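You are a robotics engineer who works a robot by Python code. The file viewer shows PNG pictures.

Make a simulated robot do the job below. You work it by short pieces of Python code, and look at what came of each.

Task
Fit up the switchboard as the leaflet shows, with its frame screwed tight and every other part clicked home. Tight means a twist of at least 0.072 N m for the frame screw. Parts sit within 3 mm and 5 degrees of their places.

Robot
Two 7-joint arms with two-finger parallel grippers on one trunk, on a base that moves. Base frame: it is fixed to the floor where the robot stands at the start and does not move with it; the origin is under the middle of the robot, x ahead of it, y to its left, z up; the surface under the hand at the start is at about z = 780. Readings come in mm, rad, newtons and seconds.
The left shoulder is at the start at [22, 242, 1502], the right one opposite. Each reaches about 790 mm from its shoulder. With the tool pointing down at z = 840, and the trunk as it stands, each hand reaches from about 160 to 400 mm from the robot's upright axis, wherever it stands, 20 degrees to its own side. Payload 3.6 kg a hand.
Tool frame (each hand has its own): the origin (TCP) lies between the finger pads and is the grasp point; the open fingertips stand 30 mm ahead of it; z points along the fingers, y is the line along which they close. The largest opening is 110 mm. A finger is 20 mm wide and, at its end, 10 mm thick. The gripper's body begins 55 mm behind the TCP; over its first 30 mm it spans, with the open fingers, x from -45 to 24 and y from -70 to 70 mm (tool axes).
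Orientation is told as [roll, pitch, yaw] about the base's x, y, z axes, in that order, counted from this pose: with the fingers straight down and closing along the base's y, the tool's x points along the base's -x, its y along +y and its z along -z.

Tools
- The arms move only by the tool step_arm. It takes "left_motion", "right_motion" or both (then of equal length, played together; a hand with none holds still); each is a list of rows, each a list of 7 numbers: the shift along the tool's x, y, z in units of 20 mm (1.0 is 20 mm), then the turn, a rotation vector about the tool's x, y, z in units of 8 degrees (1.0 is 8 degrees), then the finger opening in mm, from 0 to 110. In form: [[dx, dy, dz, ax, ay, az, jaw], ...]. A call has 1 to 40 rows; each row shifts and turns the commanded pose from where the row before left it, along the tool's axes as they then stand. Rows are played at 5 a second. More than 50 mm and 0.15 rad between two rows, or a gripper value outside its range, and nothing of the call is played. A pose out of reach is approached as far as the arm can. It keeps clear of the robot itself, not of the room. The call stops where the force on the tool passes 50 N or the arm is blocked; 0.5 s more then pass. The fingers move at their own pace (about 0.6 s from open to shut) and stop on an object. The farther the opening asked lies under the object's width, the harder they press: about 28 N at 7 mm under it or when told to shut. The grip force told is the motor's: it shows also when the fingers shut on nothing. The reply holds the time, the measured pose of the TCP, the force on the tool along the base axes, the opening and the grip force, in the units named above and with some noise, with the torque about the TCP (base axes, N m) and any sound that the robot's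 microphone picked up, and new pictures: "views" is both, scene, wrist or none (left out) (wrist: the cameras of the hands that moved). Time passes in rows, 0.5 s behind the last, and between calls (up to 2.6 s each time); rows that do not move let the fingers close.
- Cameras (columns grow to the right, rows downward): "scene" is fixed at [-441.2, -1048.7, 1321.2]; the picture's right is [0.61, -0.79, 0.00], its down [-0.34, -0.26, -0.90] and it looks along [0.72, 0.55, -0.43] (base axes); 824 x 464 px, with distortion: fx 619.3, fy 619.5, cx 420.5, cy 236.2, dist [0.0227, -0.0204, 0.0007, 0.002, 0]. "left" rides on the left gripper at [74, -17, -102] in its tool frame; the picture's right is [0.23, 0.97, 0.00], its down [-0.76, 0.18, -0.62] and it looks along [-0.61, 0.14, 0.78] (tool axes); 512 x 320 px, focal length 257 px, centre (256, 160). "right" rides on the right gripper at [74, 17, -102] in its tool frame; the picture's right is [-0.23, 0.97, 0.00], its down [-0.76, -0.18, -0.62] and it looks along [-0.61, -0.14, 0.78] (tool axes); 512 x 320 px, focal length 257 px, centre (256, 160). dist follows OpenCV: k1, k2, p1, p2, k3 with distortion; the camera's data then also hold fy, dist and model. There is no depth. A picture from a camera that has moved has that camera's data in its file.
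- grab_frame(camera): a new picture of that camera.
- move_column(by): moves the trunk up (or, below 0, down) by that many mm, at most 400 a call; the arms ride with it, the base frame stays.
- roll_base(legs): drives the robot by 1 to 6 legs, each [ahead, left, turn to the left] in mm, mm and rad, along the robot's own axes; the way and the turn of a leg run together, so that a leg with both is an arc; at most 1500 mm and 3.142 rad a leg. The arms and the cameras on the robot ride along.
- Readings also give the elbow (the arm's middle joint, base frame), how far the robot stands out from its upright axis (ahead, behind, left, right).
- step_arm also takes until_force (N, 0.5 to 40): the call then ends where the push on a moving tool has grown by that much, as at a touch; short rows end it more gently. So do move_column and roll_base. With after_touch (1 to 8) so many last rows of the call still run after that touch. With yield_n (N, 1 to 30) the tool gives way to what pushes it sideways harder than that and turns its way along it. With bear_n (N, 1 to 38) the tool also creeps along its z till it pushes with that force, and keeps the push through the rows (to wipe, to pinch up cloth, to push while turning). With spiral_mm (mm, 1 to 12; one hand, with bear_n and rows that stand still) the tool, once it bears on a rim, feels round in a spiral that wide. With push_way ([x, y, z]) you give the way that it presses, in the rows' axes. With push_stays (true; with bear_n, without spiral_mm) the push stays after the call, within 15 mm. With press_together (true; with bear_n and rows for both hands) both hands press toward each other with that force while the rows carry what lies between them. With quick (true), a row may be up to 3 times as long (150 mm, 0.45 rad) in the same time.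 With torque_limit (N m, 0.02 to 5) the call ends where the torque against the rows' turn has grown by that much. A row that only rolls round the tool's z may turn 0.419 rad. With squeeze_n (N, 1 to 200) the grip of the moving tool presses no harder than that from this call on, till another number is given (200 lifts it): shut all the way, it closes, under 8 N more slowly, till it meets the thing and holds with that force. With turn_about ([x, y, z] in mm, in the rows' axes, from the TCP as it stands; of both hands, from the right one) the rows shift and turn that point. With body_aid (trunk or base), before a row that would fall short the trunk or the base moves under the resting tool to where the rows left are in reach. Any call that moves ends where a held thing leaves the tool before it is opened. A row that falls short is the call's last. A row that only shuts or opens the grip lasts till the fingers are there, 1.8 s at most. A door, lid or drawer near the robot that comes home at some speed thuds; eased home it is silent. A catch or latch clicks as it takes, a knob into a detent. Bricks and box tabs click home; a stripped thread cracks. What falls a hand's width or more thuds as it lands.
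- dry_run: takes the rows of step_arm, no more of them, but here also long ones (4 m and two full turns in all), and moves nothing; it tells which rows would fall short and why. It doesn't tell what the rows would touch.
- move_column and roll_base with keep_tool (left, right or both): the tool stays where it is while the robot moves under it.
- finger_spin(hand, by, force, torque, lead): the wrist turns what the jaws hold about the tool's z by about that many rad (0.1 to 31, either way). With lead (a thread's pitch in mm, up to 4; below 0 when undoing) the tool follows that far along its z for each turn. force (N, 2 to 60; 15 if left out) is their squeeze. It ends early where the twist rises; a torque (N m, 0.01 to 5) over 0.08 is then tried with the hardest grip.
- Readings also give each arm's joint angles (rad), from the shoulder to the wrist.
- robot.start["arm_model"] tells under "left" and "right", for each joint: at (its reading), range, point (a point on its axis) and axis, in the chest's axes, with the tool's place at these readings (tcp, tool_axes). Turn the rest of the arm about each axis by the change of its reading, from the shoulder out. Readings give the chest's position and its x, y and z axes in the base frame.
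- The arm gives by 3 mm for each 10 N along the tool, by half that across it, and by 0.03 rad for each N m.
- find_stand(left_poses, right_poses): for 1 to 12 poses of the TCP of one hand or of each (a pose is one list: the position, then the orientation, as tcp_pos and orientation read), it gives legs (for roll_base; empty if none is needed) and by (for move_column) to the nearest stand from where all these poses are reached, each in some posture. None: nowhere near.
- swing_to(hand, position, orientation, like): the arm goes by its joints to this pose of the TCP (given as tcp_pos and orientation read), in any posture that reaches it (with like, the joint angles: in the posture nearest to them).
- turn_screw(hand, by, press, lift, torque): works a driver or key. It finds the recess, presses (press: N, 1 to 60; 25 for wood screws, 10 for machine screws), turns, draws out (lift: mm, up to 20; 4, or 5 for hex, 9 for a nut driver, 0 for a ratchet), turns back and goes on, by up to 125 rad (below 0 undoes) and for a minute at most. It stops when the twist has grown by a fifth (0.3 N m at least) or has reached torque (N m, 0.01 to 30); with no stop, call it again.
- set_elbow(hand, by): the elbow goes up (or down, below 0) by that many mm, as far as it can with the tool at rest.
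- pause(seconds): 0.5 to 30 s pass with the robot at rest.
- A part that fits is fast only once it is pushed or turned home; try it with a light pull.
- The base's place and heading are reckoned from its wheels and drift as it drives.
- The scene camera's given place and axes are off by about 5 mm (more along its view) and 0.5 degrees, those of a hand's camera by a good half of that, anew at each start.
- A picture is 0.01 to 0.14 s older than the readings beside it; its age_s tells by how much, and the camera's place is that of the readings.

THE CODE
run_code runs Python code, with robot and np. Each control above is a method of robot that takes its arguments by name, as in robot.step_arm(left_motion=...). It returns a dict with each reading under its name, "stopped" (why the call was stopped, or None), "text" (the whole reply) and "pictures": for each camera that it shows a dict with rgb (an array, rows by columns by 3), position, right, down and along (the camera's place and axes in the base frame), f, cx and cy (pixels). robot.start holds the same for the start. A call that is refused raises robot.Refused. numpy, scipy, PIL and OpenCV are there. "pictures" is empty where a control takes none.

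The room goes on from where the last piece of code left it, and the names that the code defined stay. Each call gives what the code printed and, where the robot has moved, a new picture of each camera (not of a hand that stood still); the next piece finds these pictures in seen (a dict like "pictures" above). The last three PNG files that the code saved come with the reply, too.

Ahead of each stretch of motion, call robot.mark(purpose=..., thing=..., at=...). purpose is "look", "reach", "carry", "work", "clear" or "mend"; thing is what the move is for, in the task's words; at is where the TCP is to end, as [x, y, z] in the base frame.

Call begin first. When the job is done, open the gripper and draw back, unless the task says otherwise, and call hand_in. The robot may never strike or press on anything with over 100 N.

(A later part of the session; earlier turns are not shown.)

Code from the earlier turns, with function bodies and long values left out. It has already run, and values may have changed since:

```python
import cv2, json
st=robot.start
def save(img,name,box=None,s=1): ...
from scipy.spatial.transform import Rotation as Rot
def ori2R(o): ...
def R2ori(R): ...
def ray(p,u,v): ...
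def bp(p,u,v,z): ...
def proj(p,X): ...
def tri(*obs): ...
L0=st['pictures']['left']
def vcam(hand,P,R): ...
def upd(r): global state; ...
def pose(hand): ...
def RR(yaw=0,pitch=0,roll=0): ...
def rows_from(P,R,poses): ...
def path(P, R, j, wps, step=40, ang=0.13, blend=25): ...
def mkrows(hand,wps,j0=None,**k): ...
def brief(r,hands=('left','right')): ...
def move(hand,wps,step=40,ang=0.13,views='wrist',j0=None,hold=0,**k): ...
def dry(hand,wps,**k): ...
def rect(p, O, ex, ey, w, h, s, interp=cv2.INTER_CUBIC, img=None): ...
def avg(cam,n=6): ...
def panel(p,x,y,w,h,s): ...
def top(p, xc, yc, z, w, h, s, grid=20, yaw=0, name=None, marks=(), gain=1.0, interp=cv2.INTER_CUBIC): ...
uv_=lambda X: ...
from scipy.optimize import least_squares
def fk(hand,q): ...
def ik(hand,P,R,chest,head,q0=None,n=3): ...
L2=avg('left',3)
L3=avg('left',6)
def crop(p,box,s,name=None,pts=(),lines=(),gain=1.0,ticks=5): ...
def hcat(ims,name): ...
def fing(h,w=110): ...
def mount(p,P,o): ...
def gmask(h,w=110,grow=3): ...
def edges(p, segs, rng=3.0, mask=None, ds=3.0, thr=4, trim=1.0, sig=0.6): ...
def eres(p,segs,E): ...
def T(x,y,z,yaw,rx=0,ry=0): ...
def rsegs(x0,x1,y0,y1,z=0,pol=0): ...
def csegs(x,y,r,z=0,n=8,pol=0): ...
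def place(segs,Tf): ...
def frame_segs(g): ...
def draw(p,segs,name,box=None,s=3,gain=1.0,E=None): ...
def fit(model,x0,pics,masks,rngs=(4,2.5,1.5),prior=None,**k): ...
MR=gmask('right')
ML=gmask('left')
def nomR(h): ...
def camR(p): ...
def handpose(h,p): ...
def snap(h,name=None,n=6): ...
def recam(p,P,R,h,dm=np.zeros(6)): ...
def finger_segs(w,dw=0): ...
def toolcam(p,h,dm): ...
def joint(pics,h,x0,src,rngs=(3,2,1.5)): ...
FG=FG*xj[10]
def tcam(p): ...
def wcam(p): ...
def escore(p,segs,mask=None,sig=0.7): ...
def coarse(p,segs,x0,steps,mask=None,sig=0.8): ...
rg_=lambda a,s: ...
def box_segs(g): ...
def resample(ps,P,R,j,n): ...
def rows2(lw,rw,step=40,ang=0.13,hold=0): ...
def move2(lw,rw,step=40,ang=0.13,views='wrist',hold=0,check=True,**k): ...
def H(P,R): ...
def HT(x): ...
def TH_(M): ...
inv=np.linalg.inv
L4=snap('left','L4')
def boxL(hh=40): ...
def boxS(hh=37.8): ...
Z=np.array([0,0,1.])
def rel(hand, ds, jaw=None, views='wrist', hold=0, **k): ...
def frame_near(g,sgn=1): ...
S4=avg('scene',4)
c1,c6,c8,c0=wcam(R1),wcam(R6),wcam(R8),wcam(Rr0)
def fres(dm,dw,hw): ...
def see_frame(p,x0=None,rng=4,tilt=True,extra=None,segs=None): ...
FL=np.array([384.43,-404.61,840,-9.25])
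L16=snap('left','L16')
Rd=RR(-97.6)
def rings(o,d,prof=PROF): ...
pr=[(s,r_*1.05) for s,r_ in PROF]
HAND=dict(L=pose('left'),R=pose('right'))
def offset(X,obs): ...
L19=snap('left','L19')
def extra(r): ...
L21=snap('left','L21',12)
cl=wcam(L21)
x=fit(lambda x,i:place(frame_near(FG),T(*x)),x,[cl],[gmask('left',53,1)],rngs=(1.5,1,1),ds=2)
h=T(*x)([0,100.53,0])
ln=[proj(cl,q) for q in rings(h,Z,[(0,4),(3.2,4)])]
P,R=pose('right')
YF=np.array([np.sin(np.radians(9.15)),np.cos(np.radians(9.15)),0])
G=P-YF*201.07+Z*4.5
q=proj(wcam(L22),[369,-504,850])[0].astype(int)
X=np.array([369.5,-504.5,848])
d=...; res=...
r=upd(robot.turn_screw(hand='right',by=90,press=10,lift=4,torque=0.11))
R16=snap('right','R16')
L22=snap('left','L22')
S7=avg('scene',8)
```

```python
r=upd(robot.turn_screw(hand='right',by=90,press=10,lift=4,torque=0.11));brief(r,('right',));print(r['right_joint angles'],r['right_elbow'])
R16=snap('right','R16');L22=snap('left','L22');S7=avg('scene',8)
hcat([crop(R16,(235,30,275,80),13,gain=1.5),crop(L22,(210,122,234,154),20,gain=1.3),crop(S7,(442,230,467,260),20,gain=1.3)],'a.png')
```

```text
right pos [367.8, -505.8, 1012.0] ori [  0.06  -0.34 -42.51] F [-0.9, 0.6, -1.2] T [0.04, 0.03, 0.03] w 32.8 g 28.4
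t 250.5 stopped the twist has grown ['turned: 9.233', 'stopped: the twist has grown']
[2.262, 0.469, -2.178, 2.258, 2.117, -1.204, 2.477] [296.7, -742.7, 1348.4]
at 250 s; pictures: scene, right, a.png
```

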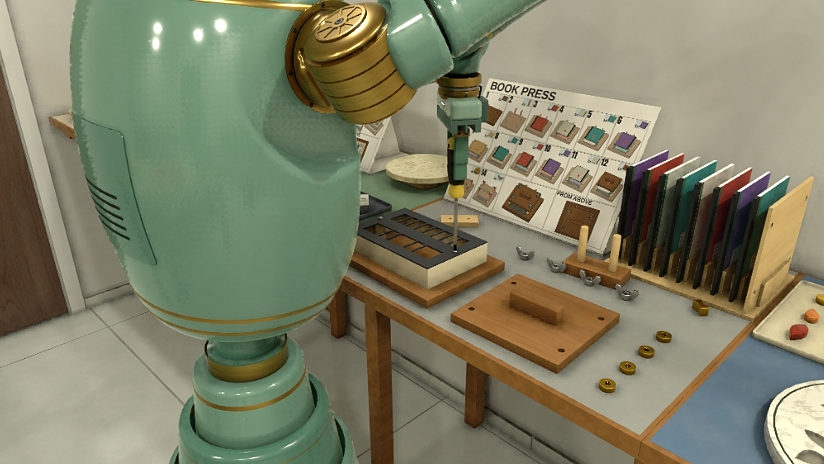

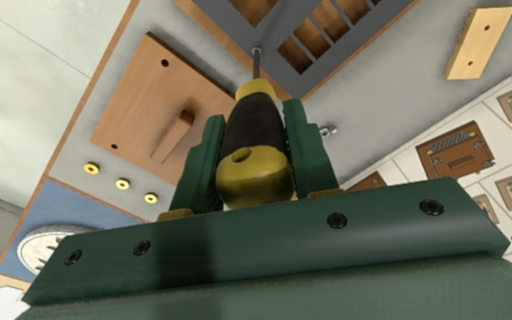

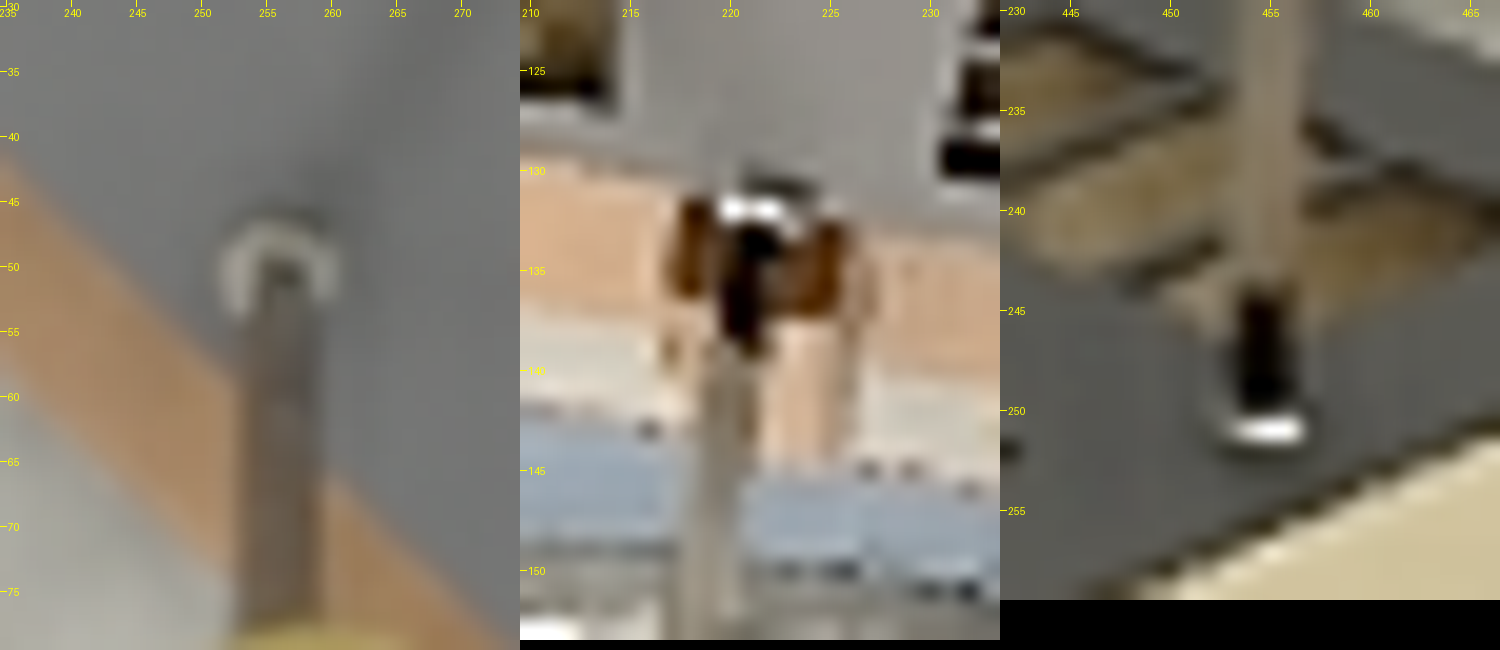

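```python
robot.mark(purpose='carry',thing='screwdriver',at=[float(v) for v in HAND['R'][0]])
r=rel('right',[Z*4,Z*8,Z*13],views='none')
Pl,Rl=HAND['L'];Pr,Rr=HAND['R']
lw=[((450,-225,1020),Rl,50,30),(Pl-Rl[:,2]*50,Rl,50,30)]
rw=[((385,-470,1045),RR(20,-8),0),(Pr,Rr,0)]
r=move2(lw,rw,hold=1)
L23=snap('left','L23');R17=snap('right','R17')
Pl2,Rl2=pose('left');Pr2,Rr2=pose('right')
o=Rl2.T@(Pr2+Rr2[:,2]*50-Pl2);d=Rl2.T@Rr2[:,2];print(o,d*100)
crop(L23,(190,0,330,220),5,'a.png',lines=[proj(tcam(L23),q) for q in rings(o,d,pr)],gain=1.3)
```

```text
right pos [369.3, -507.5, 1037.3] ori [  0.06  -0.4  -42.57] F [-0.6, 0.1, -0.9] T [-0.02, -0.03, 0.01] w 32.8 g 28.7
t 251.5 stopped None ["right joints allow a turn about the tool's z of: [1.047, -6.283]"]
left pos [446.4, -297.1, 1034.6] ori [  0.17 -42.91 -99.47] F [-0.4, 0.7, 0.4] T [0.01, 0.01, 0.0] w 50.6 g 0.0
right pos [429.8, -379.0, 1020.9] ori [ -0.34 -44.    80.27] F [-0.8, -0.2, -1.0] T [-0.04, 0.02, -0.01] w 32.8 g 28.2
t 256.0 stopped None ["left joints allow a turn about the tool's z of: [3.665, -3.142]", "right joints allow a turn about the tool's z of: [4.014, -3.142]"]
[-1.91 -2.65 69.58] [99.85  0.9   5.38]
at 256 s; pictures: scene, right, left, a.png
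```

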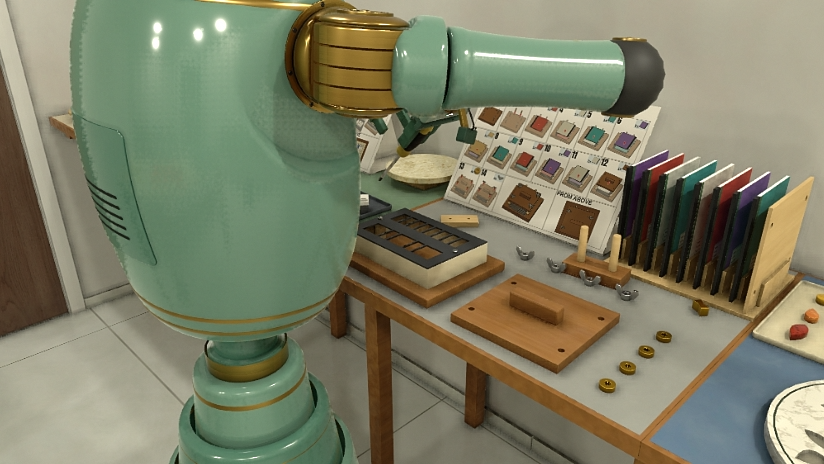

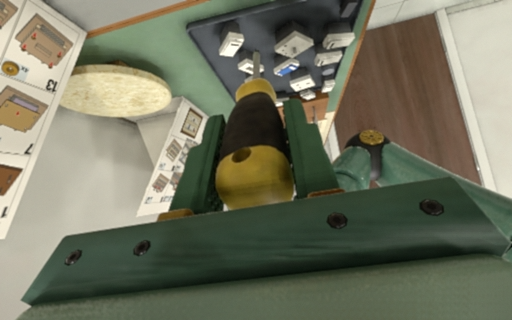

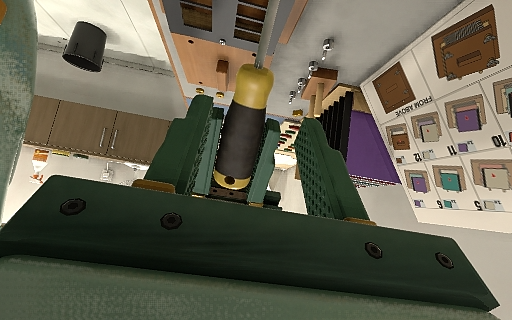

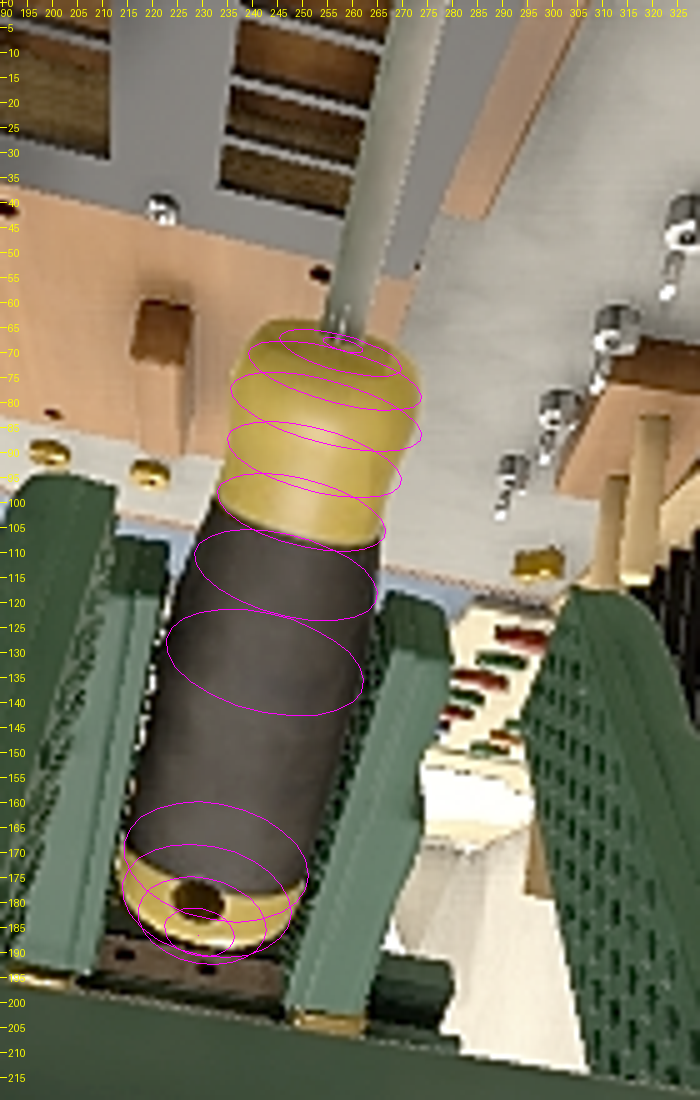

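```python
Pl,Rl=pose('left');Rn=Rl@Rot.from_euler('z',.5,degrees=True).as_matrix();G=Pl+Rl@np.array([-.7,-2.7,50])
robot.mark(purpose='reach',thing='screwdriver',at=[float(v) for v in G])
r=move('left',[(G-Rn[:,2]*30,Rn,44,12),(G,Rn,44,12)],until_force=5,views='none');assert not r['stopped']
r=rel('left',[Z*0],jaw=0,squeeze_n=200,views='none');assert 24<r['left_grip_width']<30
robot.mark(purpose='clear',thing='screwdriver',at=[372,-680,925])
r=rel('right',[Z*0],jaw=54,views='none')
Pl,Rl=pose('left');Pr,Rr=pose('right')
robot.mark(purpose='carry',thing='screwdriver',at=[630,-121,815])
r=move('right',[(Pr-Rr[:,2]*80,Rr,54,25)],views='none')
lw=[((540,-220,975),RR(-99,-22),None),((615,-132,900),RR(-98,-3),None),((630.5,-121.5,845),Rd,None,25)]
rw=[((385,-560,1030),RR(80.7,-40),80),((368,-670,915),RR(80.7,-30),100)]
r=move2(lw,rw,hold=1)
L24=snap('left','L24');top(wcam(L24),640,-130,815,200,140,6,name='a.png',grid=10)
```

```text
left pos [437.6, -330.4, 998.8] ori [   0.8   -42.69 -100.44] F [0.0, -0.5, 0.3] T [0.0, -0.01, -0.03] w 43.5 g 0.1
t 258.5 stopped None ["left joints allow a turn about the tool's z of: [3.491, -2.967]"]
left pos [437.6, -330.0, 998.9] ori [   0.74  -42.74 -100.27] F [0.0, -1.4, 0.6] T [-0.03, 0.04, 0.0] w 26.5 g 27.6
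t 259.0 stopped None ["left joints allow a turn about the tool's z of: [3.491, -2.967]"]
right pos [430.2, -378.5, 1021.2] ori [ -0.23 -44.    80.21] F [0.6, -0.2, 0.3] T [-0.05, -0.04, 0.01] w 53.7 g 0.1
t 259.6 stopped None ["right joints allow a turn about the tool's z of: [4.014, -3.142]"]
right pos [419.6, -433.4, 1076.5] ori [ -0.34 -44.    80.62] F [-0.9, -0.5, 0.6] T [0.0, 0.01, -0.03] w 53.7 g 0.1
t 260.9 stopped None ["right joints allow a turn about the tool's z of: [3.84, -3.316]"]
left pos [629.5, -121.0, 844.2] ori [ -0.11  -0.46 -97.46] F [0.1, 0.4, -0.1] T [-0.04, -0.03, 0.0] w 26.4 g 27.5
right pos [368.2, -669.2, 915.6] ori [  0.17 -29.97  80.84] F [1.1, -0.2, 0.0] T [-0.01, 0.04, 0.0] w 99.9 g 0.1
t 263.7 stopped None ["left joints allow a turn about the tool's z of: [2.443, -3.491]", "right joints allow a turn about the tool's z of: [3.84, -2.269]"]
at 264 s; pictures: scene, right, left, a.png
```

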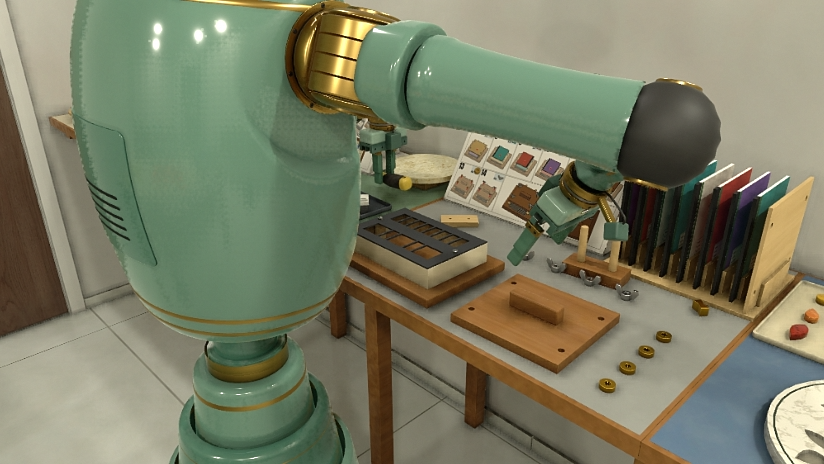

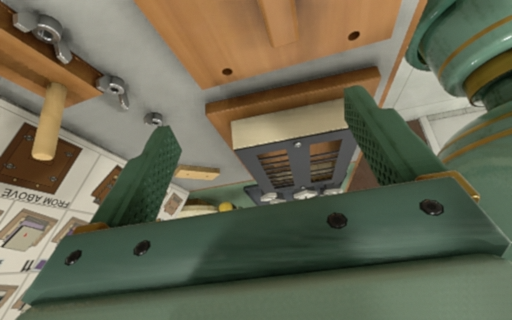

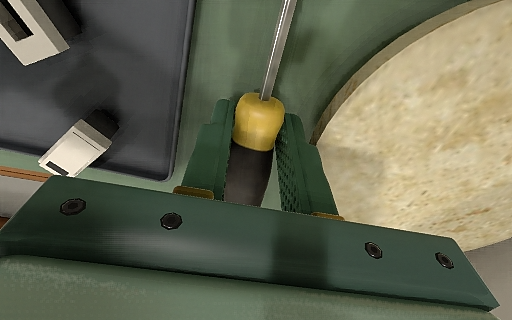

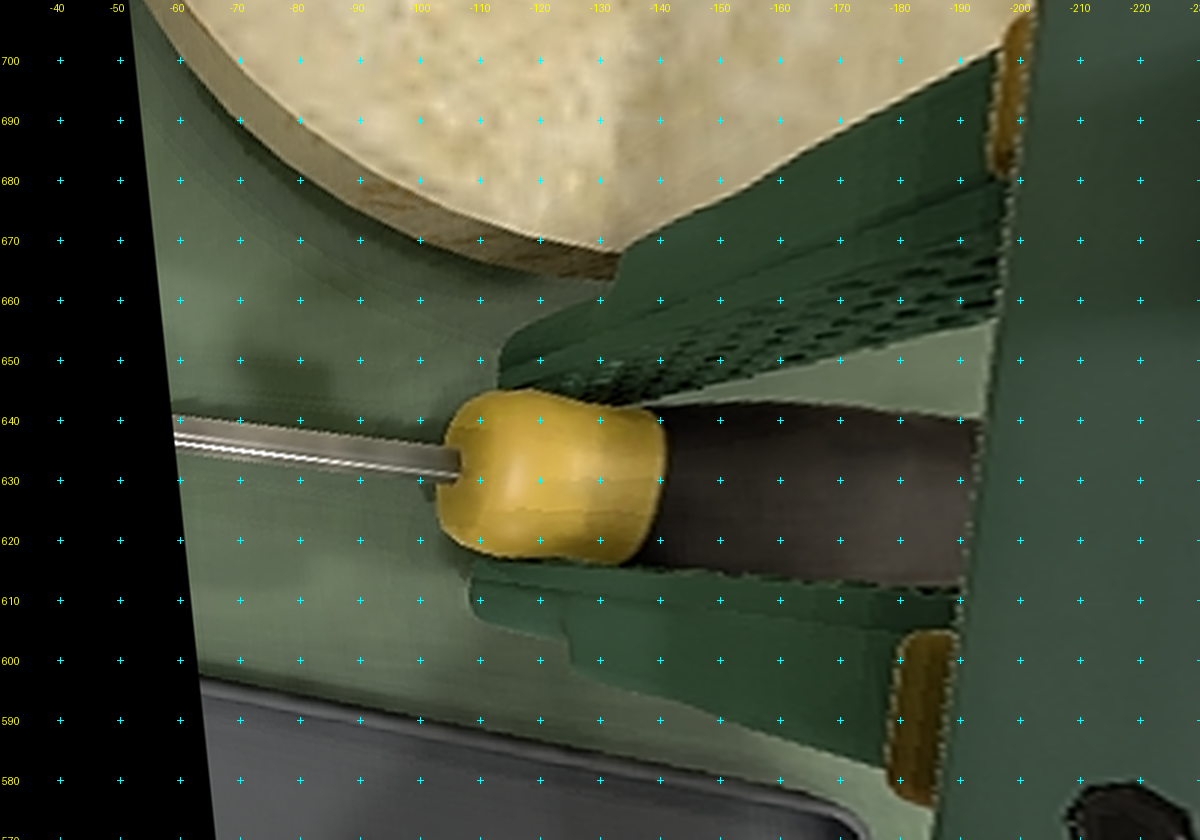

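```python
r=rel('left',[-Z*12+np.array([.3,0,0]),-Z*10,-Z*4,-Z*2,-Z*2,-Z*2,-Z*2],until_force=3,views='none')
robot.mark(purpose='clear',thing='screwdriver',at=[630,-121,870])
r=rel('left',[Z*0],jaw=37,views='none')
r=rel('left',[Z*8,Z*20,Z*25],views='none')
L25=snap('left','L25');top(wcam(L25),627,-130,797,200,110,6,name='a.png',grid=10)
top(wcam(L3),490,-20,813,400,260,3.8,name='b.png')
```

```text
left pos [630.4, -120.7, 814.4] ori [ -0.23  -0.46 -97.35] F [-1.0, 0.3, 1.7] T [0.08, 0.05, 0.01] w 26.4 g 27.8
t 265.9 stopped stopped in row 6 (left hand): the force on the tool changed by as much as was asked; the commanded pose now lies on the row's line, as far along as the tool got ["left joints allow a turn about the tool's z of: [2.443, -4.538]", "stopped in row 6 (left hand): the force on the tool changed by as much as was asked; the commanded pose now lies on the row's line, as far along as the tool got"]
left pos [631.5, -122.1, 813.6] ori [ -0.23  -0.46 -97.35] F [0.1, 0.4, 0.0] T [0.0, -0.01, 0.02] w 37.2 g 0.1
t 266.5 stopped None ["left joints allow a turn about the tool's z of: [2.443, -4.538]"]
left pos [630.6, -122.3, 866.4] ori [ -0.23  -0.29 -97.52] F [-0.2, 1.1, -0.5] T [-0.02, -0.02, -0.04] w 37.2 g 0.0
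t 267.6 stopped None ["left joints allow a turn about the tool's z of: [2.618, -3.316]"]
at 268 s; pictures: scene, left, a.png, b.png
```

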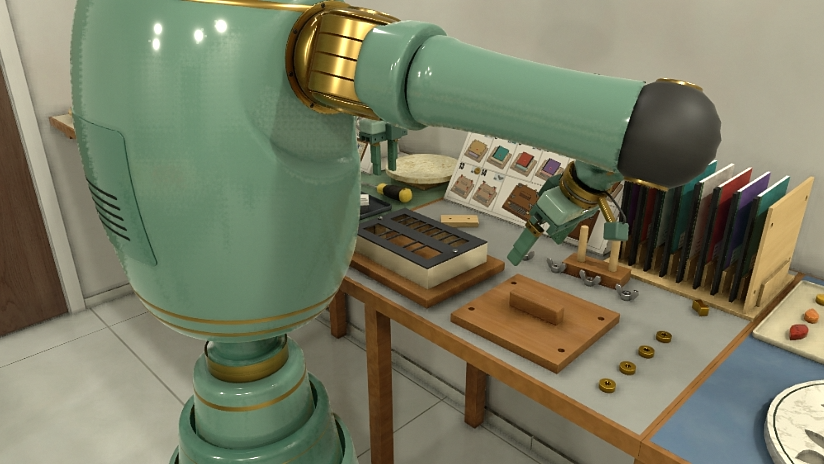

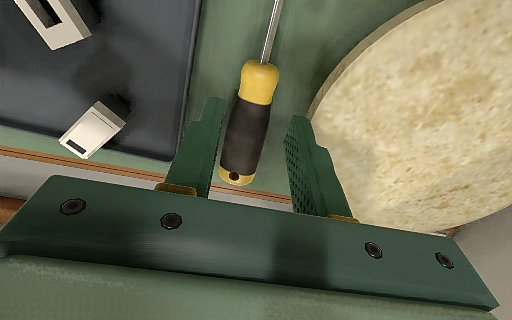

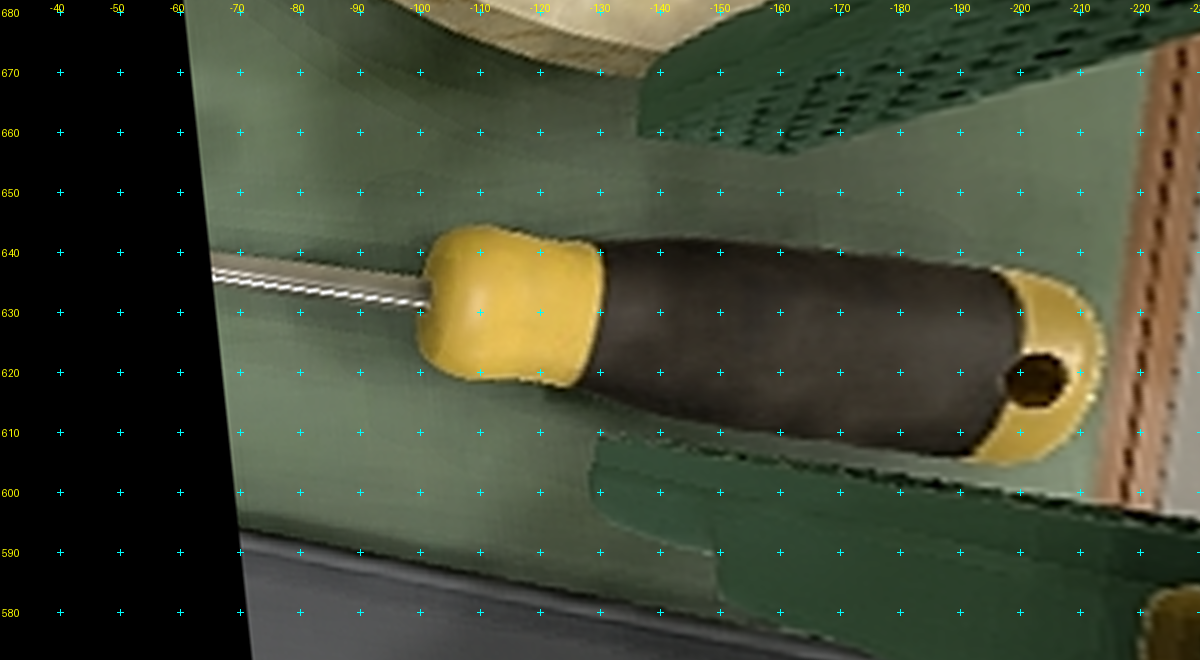

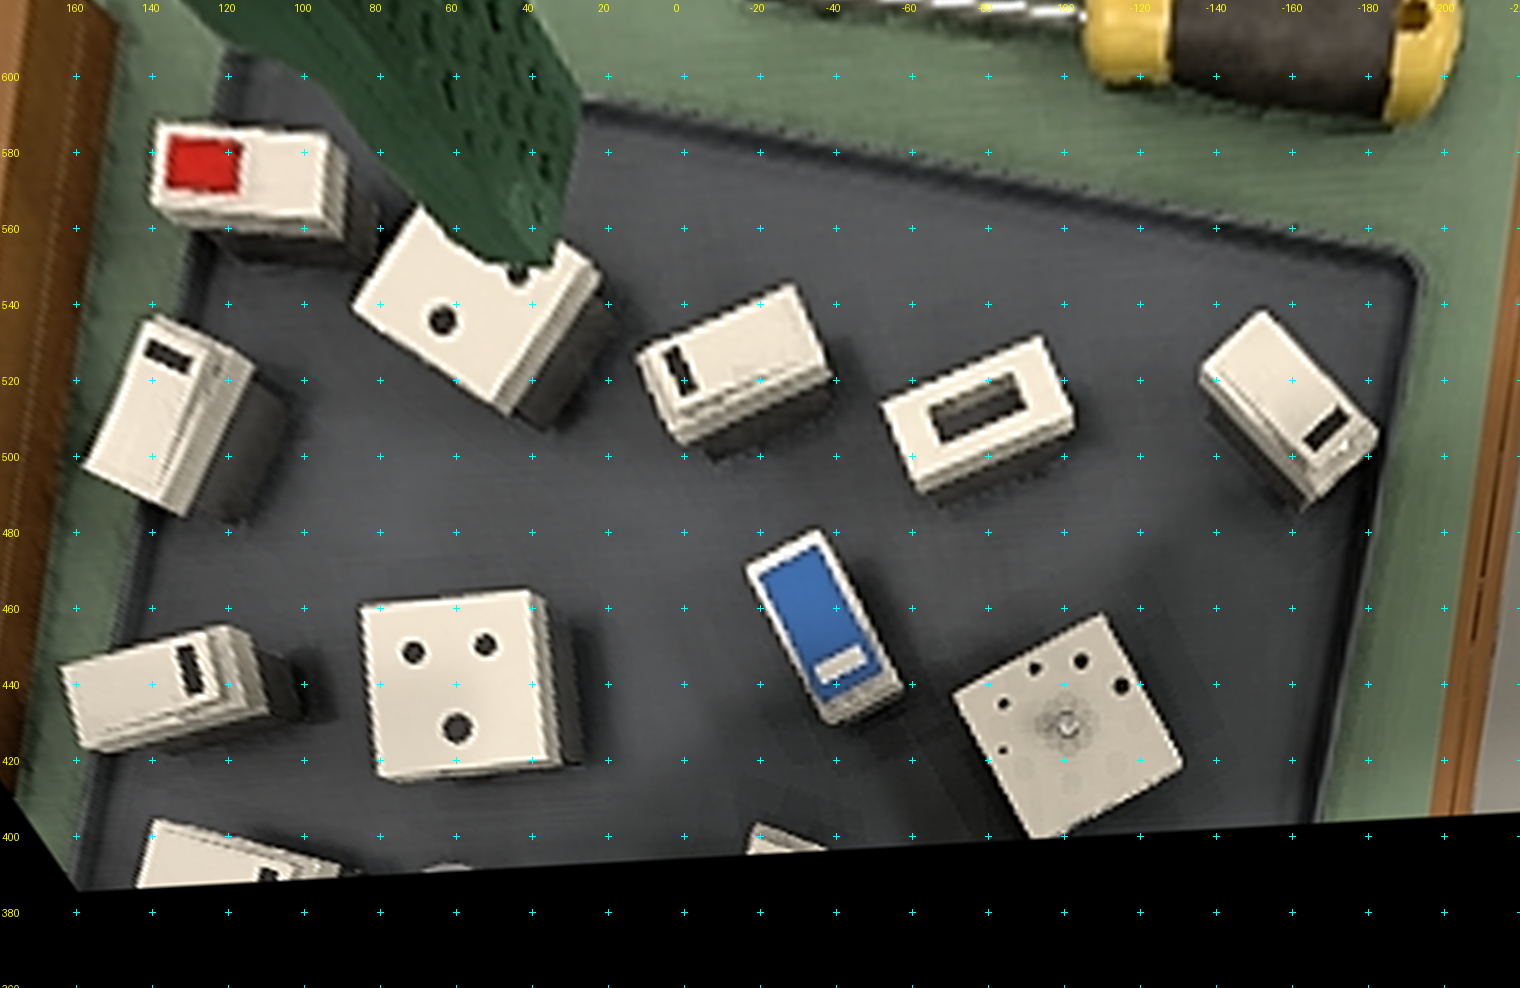

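```python
hcat([crop(L25,(52,92,140,168),9,gain=1.2),crop(L4,(340,0,430,68),9,gain=1.2)],'a.png')
hcat([crop(L24,(0,0,100,76),8,gain=1.2),crop(L3,(190,72,300,120),7,gain=1.2)],'b.png')
crop(L19,(0,0,512,320),3,'c.png')
```

```text
at 268 s; pictures: a.png, b.png, c.png
```

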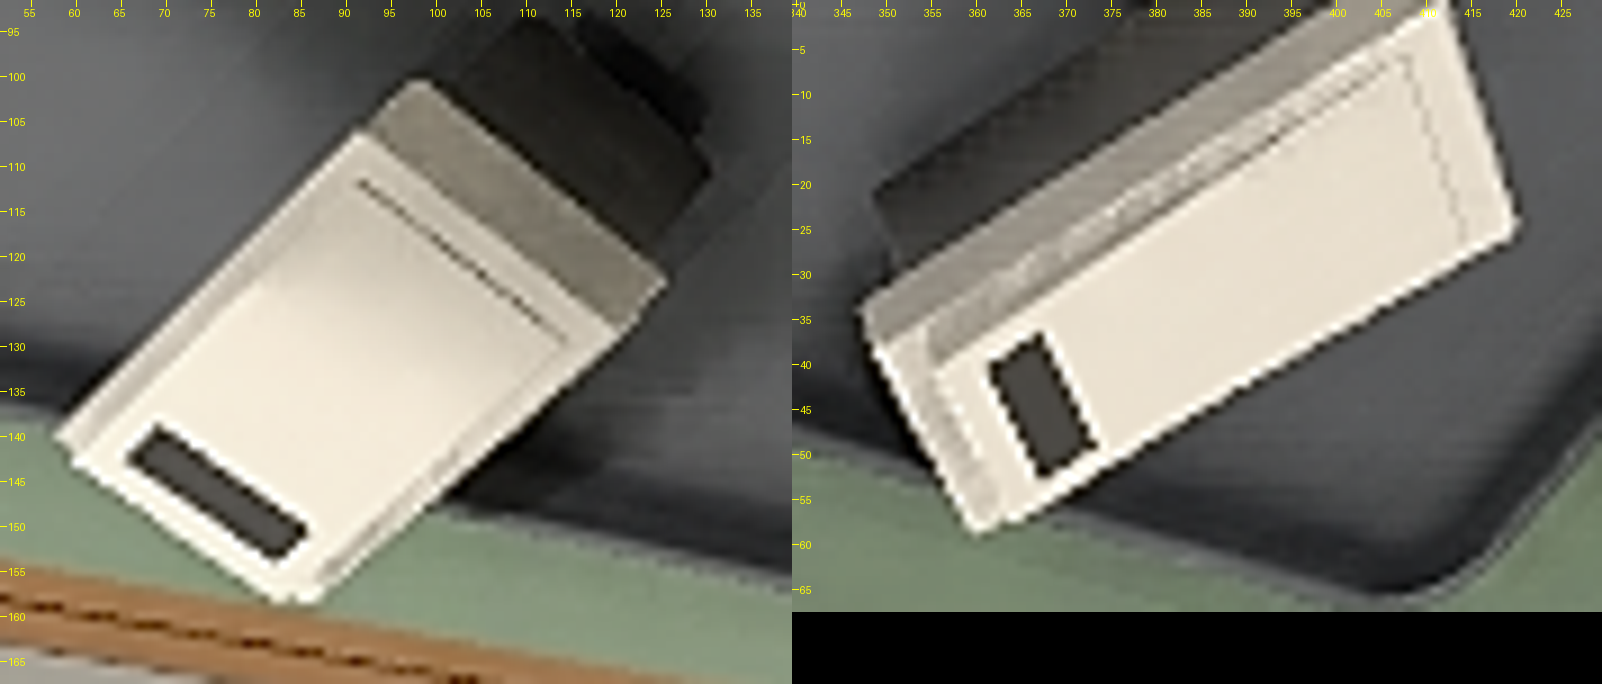

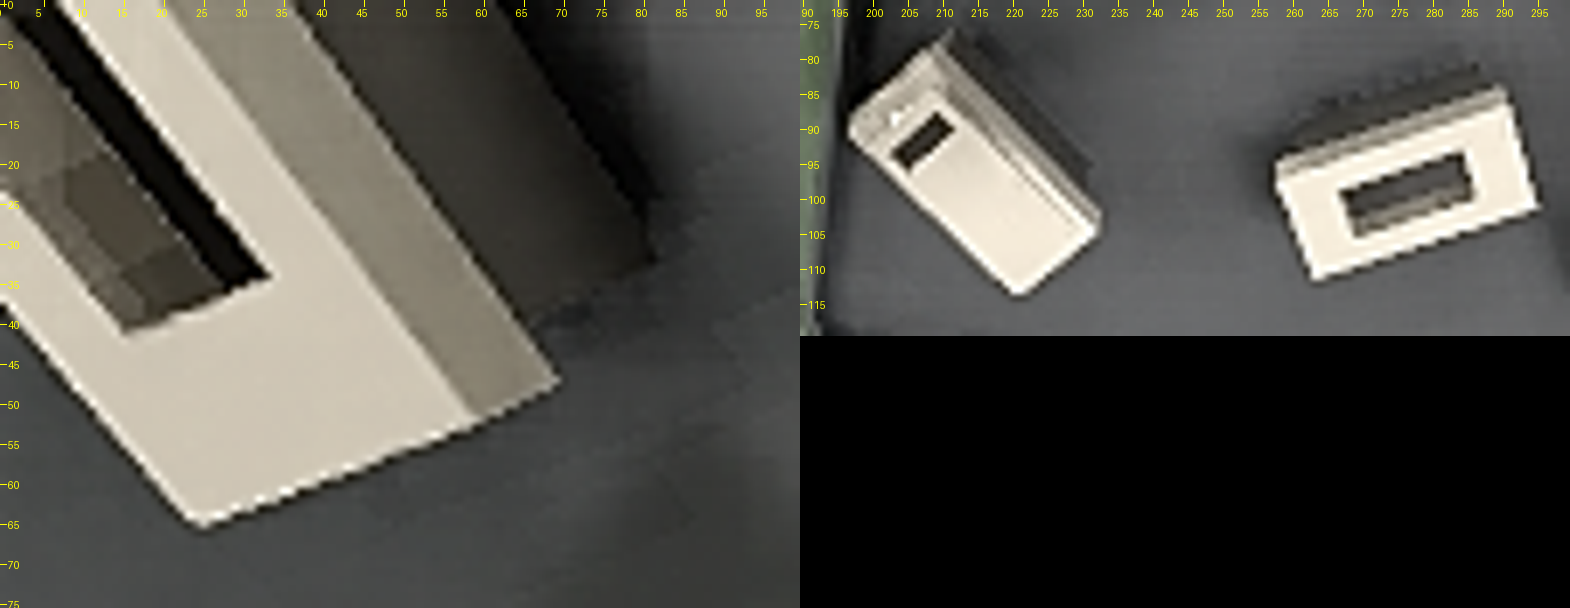

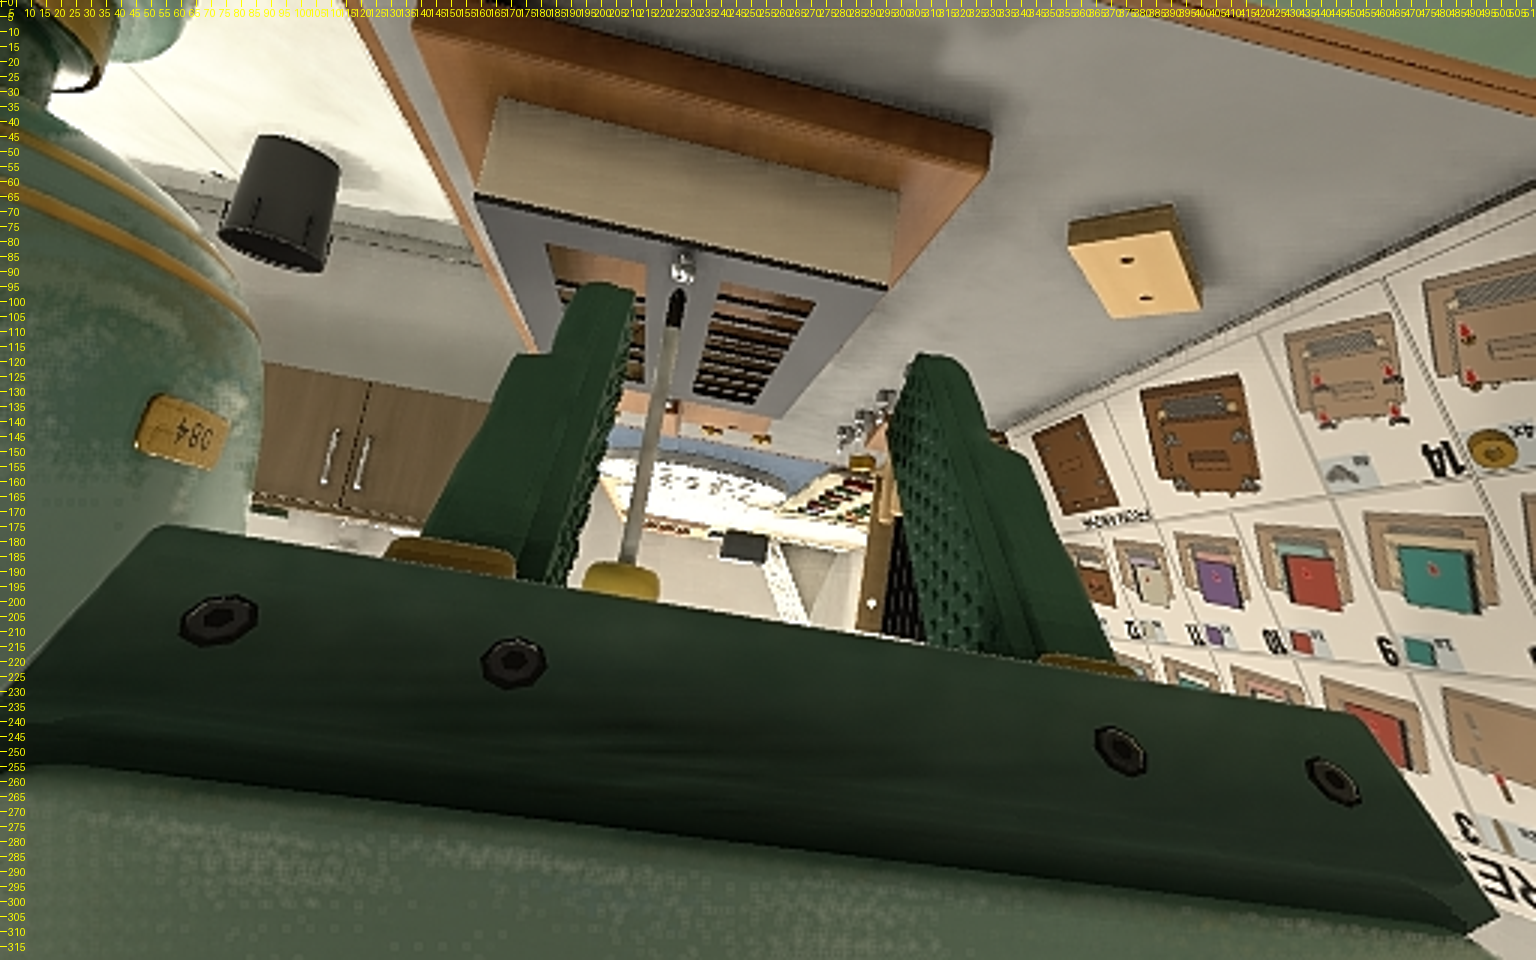

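```python
c25,c4,c24,c3,c16=map(wcam,(L25,L4,L24,L3,L16))
print('switch far corners',tri((c25,91.3,106.3),(c4,412.3,-1),(c3,232.3,104.5)),tri((c25,120.5,128.5),(c4,420.3,25.3),(c3,220.7,114)))
print('switch near corner',tri((c25,57.3,140),(c4,348.5,38.3)),tri((c4,360,59),(c3,196.3,91)))
print('holder corners',tri((c24,24.5,65.7),(c3,257.3,97.3)),tri((c24,59,52.3),(c3,262.7,112)))
def vert(c,X,uv):
    s=least_squares(lambda h:proj(c,X-Z*h[0])[0]-uv,[8.]);return s.x[0],s.fun
for z in(815,817):
    A=bp(c24,59,52.3,z);print(z,A,vert(c24,A,(69.7,47)),np.linalg.norm(A-bp(c24,24.5,65.7,z)))
    A=bp(c25,120.5,128.5,z);B=bp(c25,91.3,106.3,z);Cc=bp(c25,57.3,140,z);print(vert(c25,A,(125.7,122.7)),vert(c25,B,(98,100)),np.linalg.norm(A-B),np.linalg.norm(B-Cc))
```

```text
switch far corners (array([ 522.99, -135.33,  813.93]), [0.3, 0.7, 0.5]) (array([ 538.2 , -151.41,  813.66]), [0.2, 0.5, 0.6])
switch near corner (array([ 490.2 , -165.67,  813.89]), [0.4, 0.4]) (array([ 507.36, -183.49,  810.33]), [0.5, 0.5])
holder corners (array([ 509.9 , -101.91,  814.72]), [0.9, 0.9]) (array([530.52, -93.12, 815.58]), [1.1, 1.1])
815 [529.85 -92.3  815.  ] (np.float64(9.129625517910966), array([0.02, 0.03])) 21.688321052516688
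(np.float64(8.287475547194797), array([-0.38, -0.3 ])) (np.float64(9.130962985120613), array([0.1 , 0.11])) 21.676084818249798 44.3937133708391
817 [531.28 -91.57 817.  ] (np.float64(8.989418687363644), array([0.02, 0.03])) 21.355245966673937
(np.float64(8.178693084465833), array([-0.38, -0.3 ])) (np.float64(9.011108793449308), array([0.1 , 0.11])) 21.391561702447113 43.81099570036326
at 268 s; pictures: none, as the robot has not moved
```

```python
ML_,MW,MH=44.7,21.9,9.0
def face_segs(cpos,Tf,Tm,w,l=None,h=None,rock=False):
    # edges of the face block that show from cpos; polarity: bright inside
    l=l or ML_;h=h or MH
    q=inv(Tm)@np.r_[cpos,1];a,b=l/2,w/2
    c=[(a,b),(-a,b),(-a,-b),(a,-b)];vis=[q[1]>b,q[0]<-a,q[1]<-b,q[0]>a];s=[]
    for i in range(4):
        p0,p1=c[i],c[(i+1)%4]
        s.append(((*p0,0),(*p1,0),0))
        if vis[i]: s.append(((*p0,-h),(*p1,-h),0))
        if vis[i]!=vis[i-1]: s.append(((*p0,0),(*p0,-h),0))
    return s
ROCK=np.array([(19,8.8,0),(19,-8.8,0),(-19,8.8,0),(-19,-8.8,0),(19,8.8,4.2),(19,-8.8,4.2),(-19,8.8,1),(-19,-8.8,1)])
def rockmask(c,x):
    m=np.zeros(c['rgb'].shape[:2],np.uint8);cv2.fillConvexPoly(m,cv2.convexHull(np.round(proj(c,T(*x)(ROCK))).astype(np.int32)),1);return cv2.dilate(m,np.ones((2,2),np.uint8))>0
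def fit_mod(c,x0,w,mask,rock=False,freez=True,search=4,tilt=False):
    x0=np.array(x0,float);segs=face_segs(c['position'],None,HT(x0),w)
    x=coarse(c,segs,x0,[rg_(search,1),rg_(search,1),[0],rg_(4,2) if search>2 else [0]]+([[0],[0]] if len(x0)>4 else []),mask) if search else x0
    m=mask|rockmask(c,x) if rock else mask
    if freez: return fit(lambda y,i:place(segs,T(*y)),x,[c],[m],rngs=(2,1.5,1.2),ds=1.5,trim=1.2),segs
    y=fit(lambda y,i:place(segs,T(y[0],y[1],x[2],y[2],*x[4:])),x[[0,1,3]],[c],[m],rngs=(2,1.5,1.2),ds=1.5,trim=1.2)
    return np.r_[y[:2],x[2],y[2],x[4:]],segs
MODS=dict(red=[574,115,86],holder=[512,-77,-66],S1=[514,-159,-137],S2=[523,-13,113],S3=[512,134,-25],S4=[438,137,-78],S5=[391,118,-104],S6=[380,-22,-20],S7=[362,-74,-24],blue=[454,-37,-152],sockA=[546,52,143],sockB=[439,60,185],reg=[429,-101,28])
WID={k:(44.2 if k in('sockA','sockB','reg') else MW) for k in MODS}
L0.update(hand='left',tcp=(np.array(st['left_tcp_pos']),None),w=110)
MP={};import io,contextlib
for k,(x,y,a) in MODS.items():
    c,m,off=(c3,ML,[0,0]) if k not in('S5','S6','S7') else ((wcam(L0),ML,[3,-3]) if k=='S5' else (c0,MR,[3,-3]))
    with contextlib.redirect_stdout(io.StringIO()): p,segs=fit_mod(c,[x+off[0],y+off[1],814,a],WID[k],m,rock=k[0]=='S' or k=='blue',freez=False)
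    p[:2]-=off;MP[k]=p;print(k,p)
foot=lambda x,w:T(*x)([(ML_/2,w/2,0),(-ML_/2,w/2,0),(-ML_/2,-w/2,0),(ML_/2,-w/2,0)])
fing_=lambda x,o=54:[T(*x)([(s*o/2,10,0),(s*(o/2+10),10,0),(s*(o/2+10),-10,0),(s*o/2,-10,0)]) for s in(-1,1)]
top(c3,470,-20,814,400,300,3.6,name='a.png',marks=[foot(MP[k],WID[k]) for k in MP]+[f for k in MP for f in fing_(MP[k])])
L2.update(hand='left',tcp=(np.array([351.2,292,1031.1]),None),w=110)
hcat([crop(L0,(260,80,470,230),3),crop(L2,(0,0,512,220),2)],'b.png')
```

```text
red [574.49 116.47 814.    85.82]
holder [511.93 -77.13 814.   -67.22]
S1 [ 514.16 -159.65  814.   -136.43]
S2 [525.27 -12.74 814.   114.32]
S3 [511.95 137.85 814.   -25.  ]
S4 [439.3  138.82 814.   -75.94]
S5 [ 388.59  116.39  814.   -104.94]
S6 [379.83 -23.62 814.   -20.72]
S7 [359.58 -74.24 814.   -26.49]
blue [ 455.54  -36.53  814.   -152.19]
sockA [544.76  56.12 814.   145.86]
sockB [440.    60.13 814.   185.73]
reg [ 427.93 -101.    814.     28.43]
at 268 s; pictures: a.png, b.png
```

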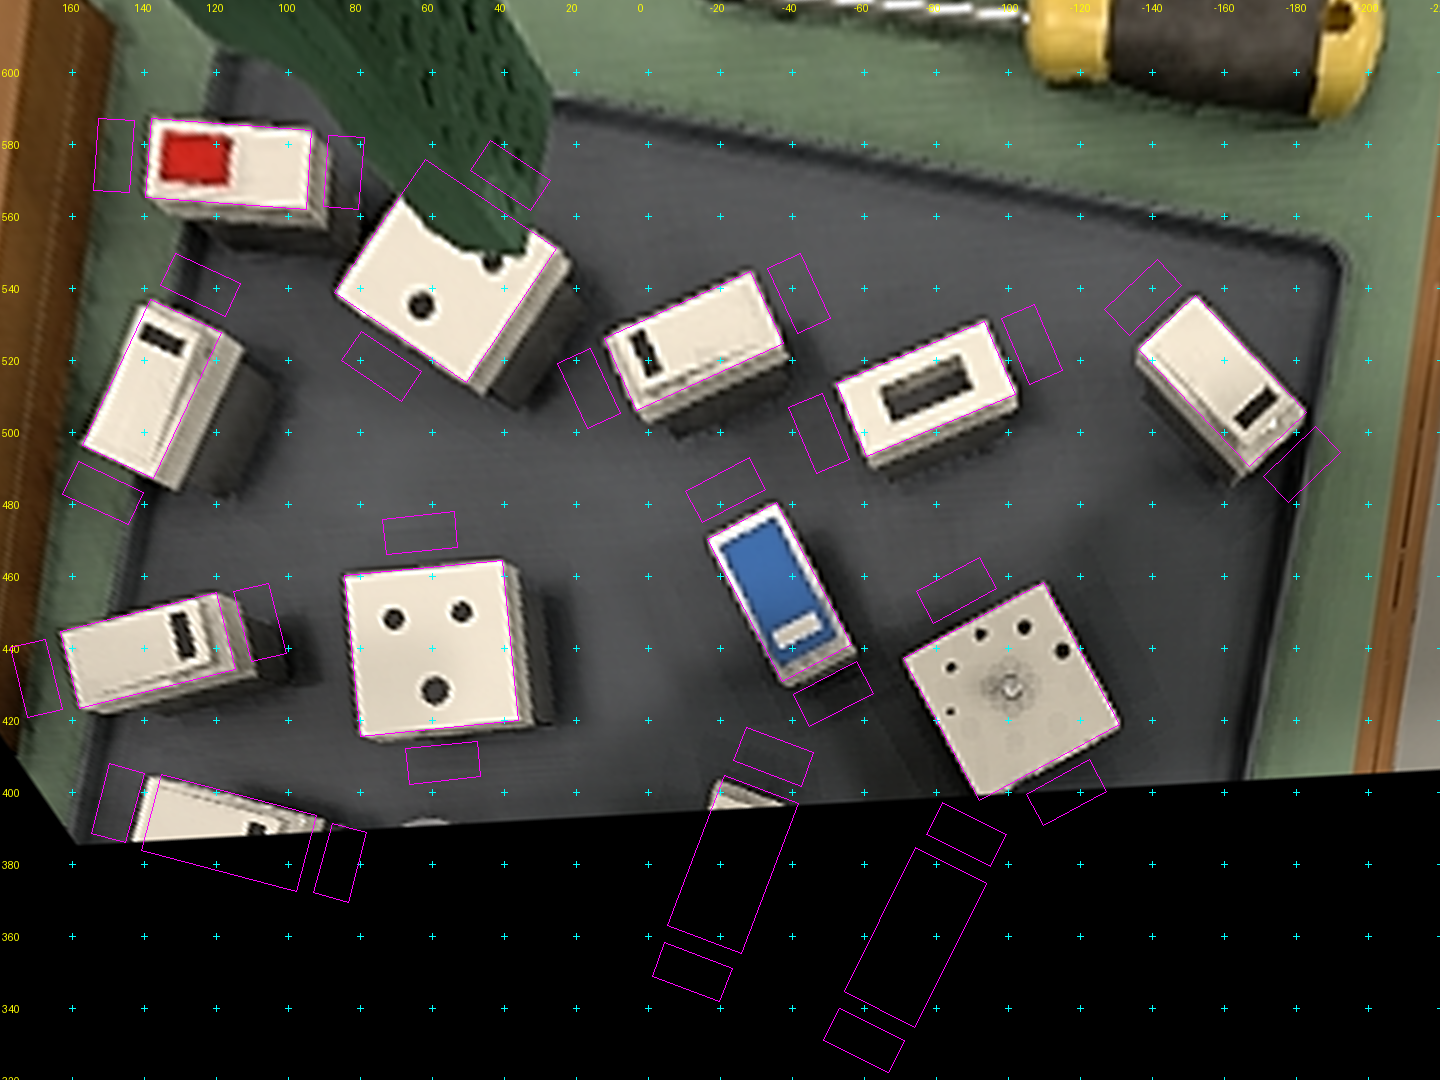

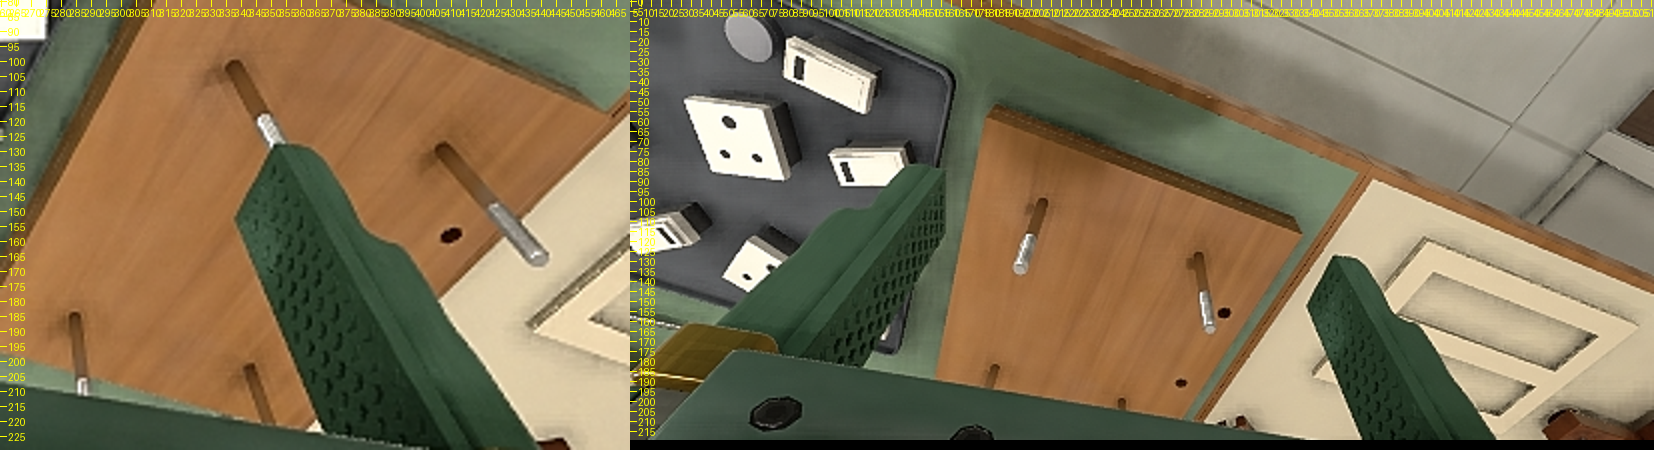

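```python
cL0,cL2=wcam(L0),wcam(L2)
print('rod1 foot',tri((cL0,338,102),(cL2,206,101)),'rod2 foot',tri((cL0,407,130),(cL2,284,128)),'top',tri((cL0,439,166),(cL2,290,164)),'rod3',tri((cL0,285,185),(cL2,182,184)))
print('corner',tri((cL0,320.5,53.5),(cL2,178.5,58)))
top(cL0,500,180,806,200,300,3.5,name='a.png',marks=[foot(MP[k],WID[k]) for k in('red','S3','S4')]+[f for k in('red','S3','S4') for f in fing_(MP[k])])
```

```text
rod1 foot (array([442.26, 242.6 , 811.35]), [0.1, 0.1]) rod2 foot (array([460.01, 357.96, 809.58]), [0.3, 0.3]) top (array([460.13, 358.93, 891.12]), [0.3, 0.3]) rod3 (array([603.84, 219.27, 813.06]), [0.9, 0.9])
corner (array([394.88, 200.79, 799.71]), [2.8, 2.8])
at 268 s; pictures: a.png
```

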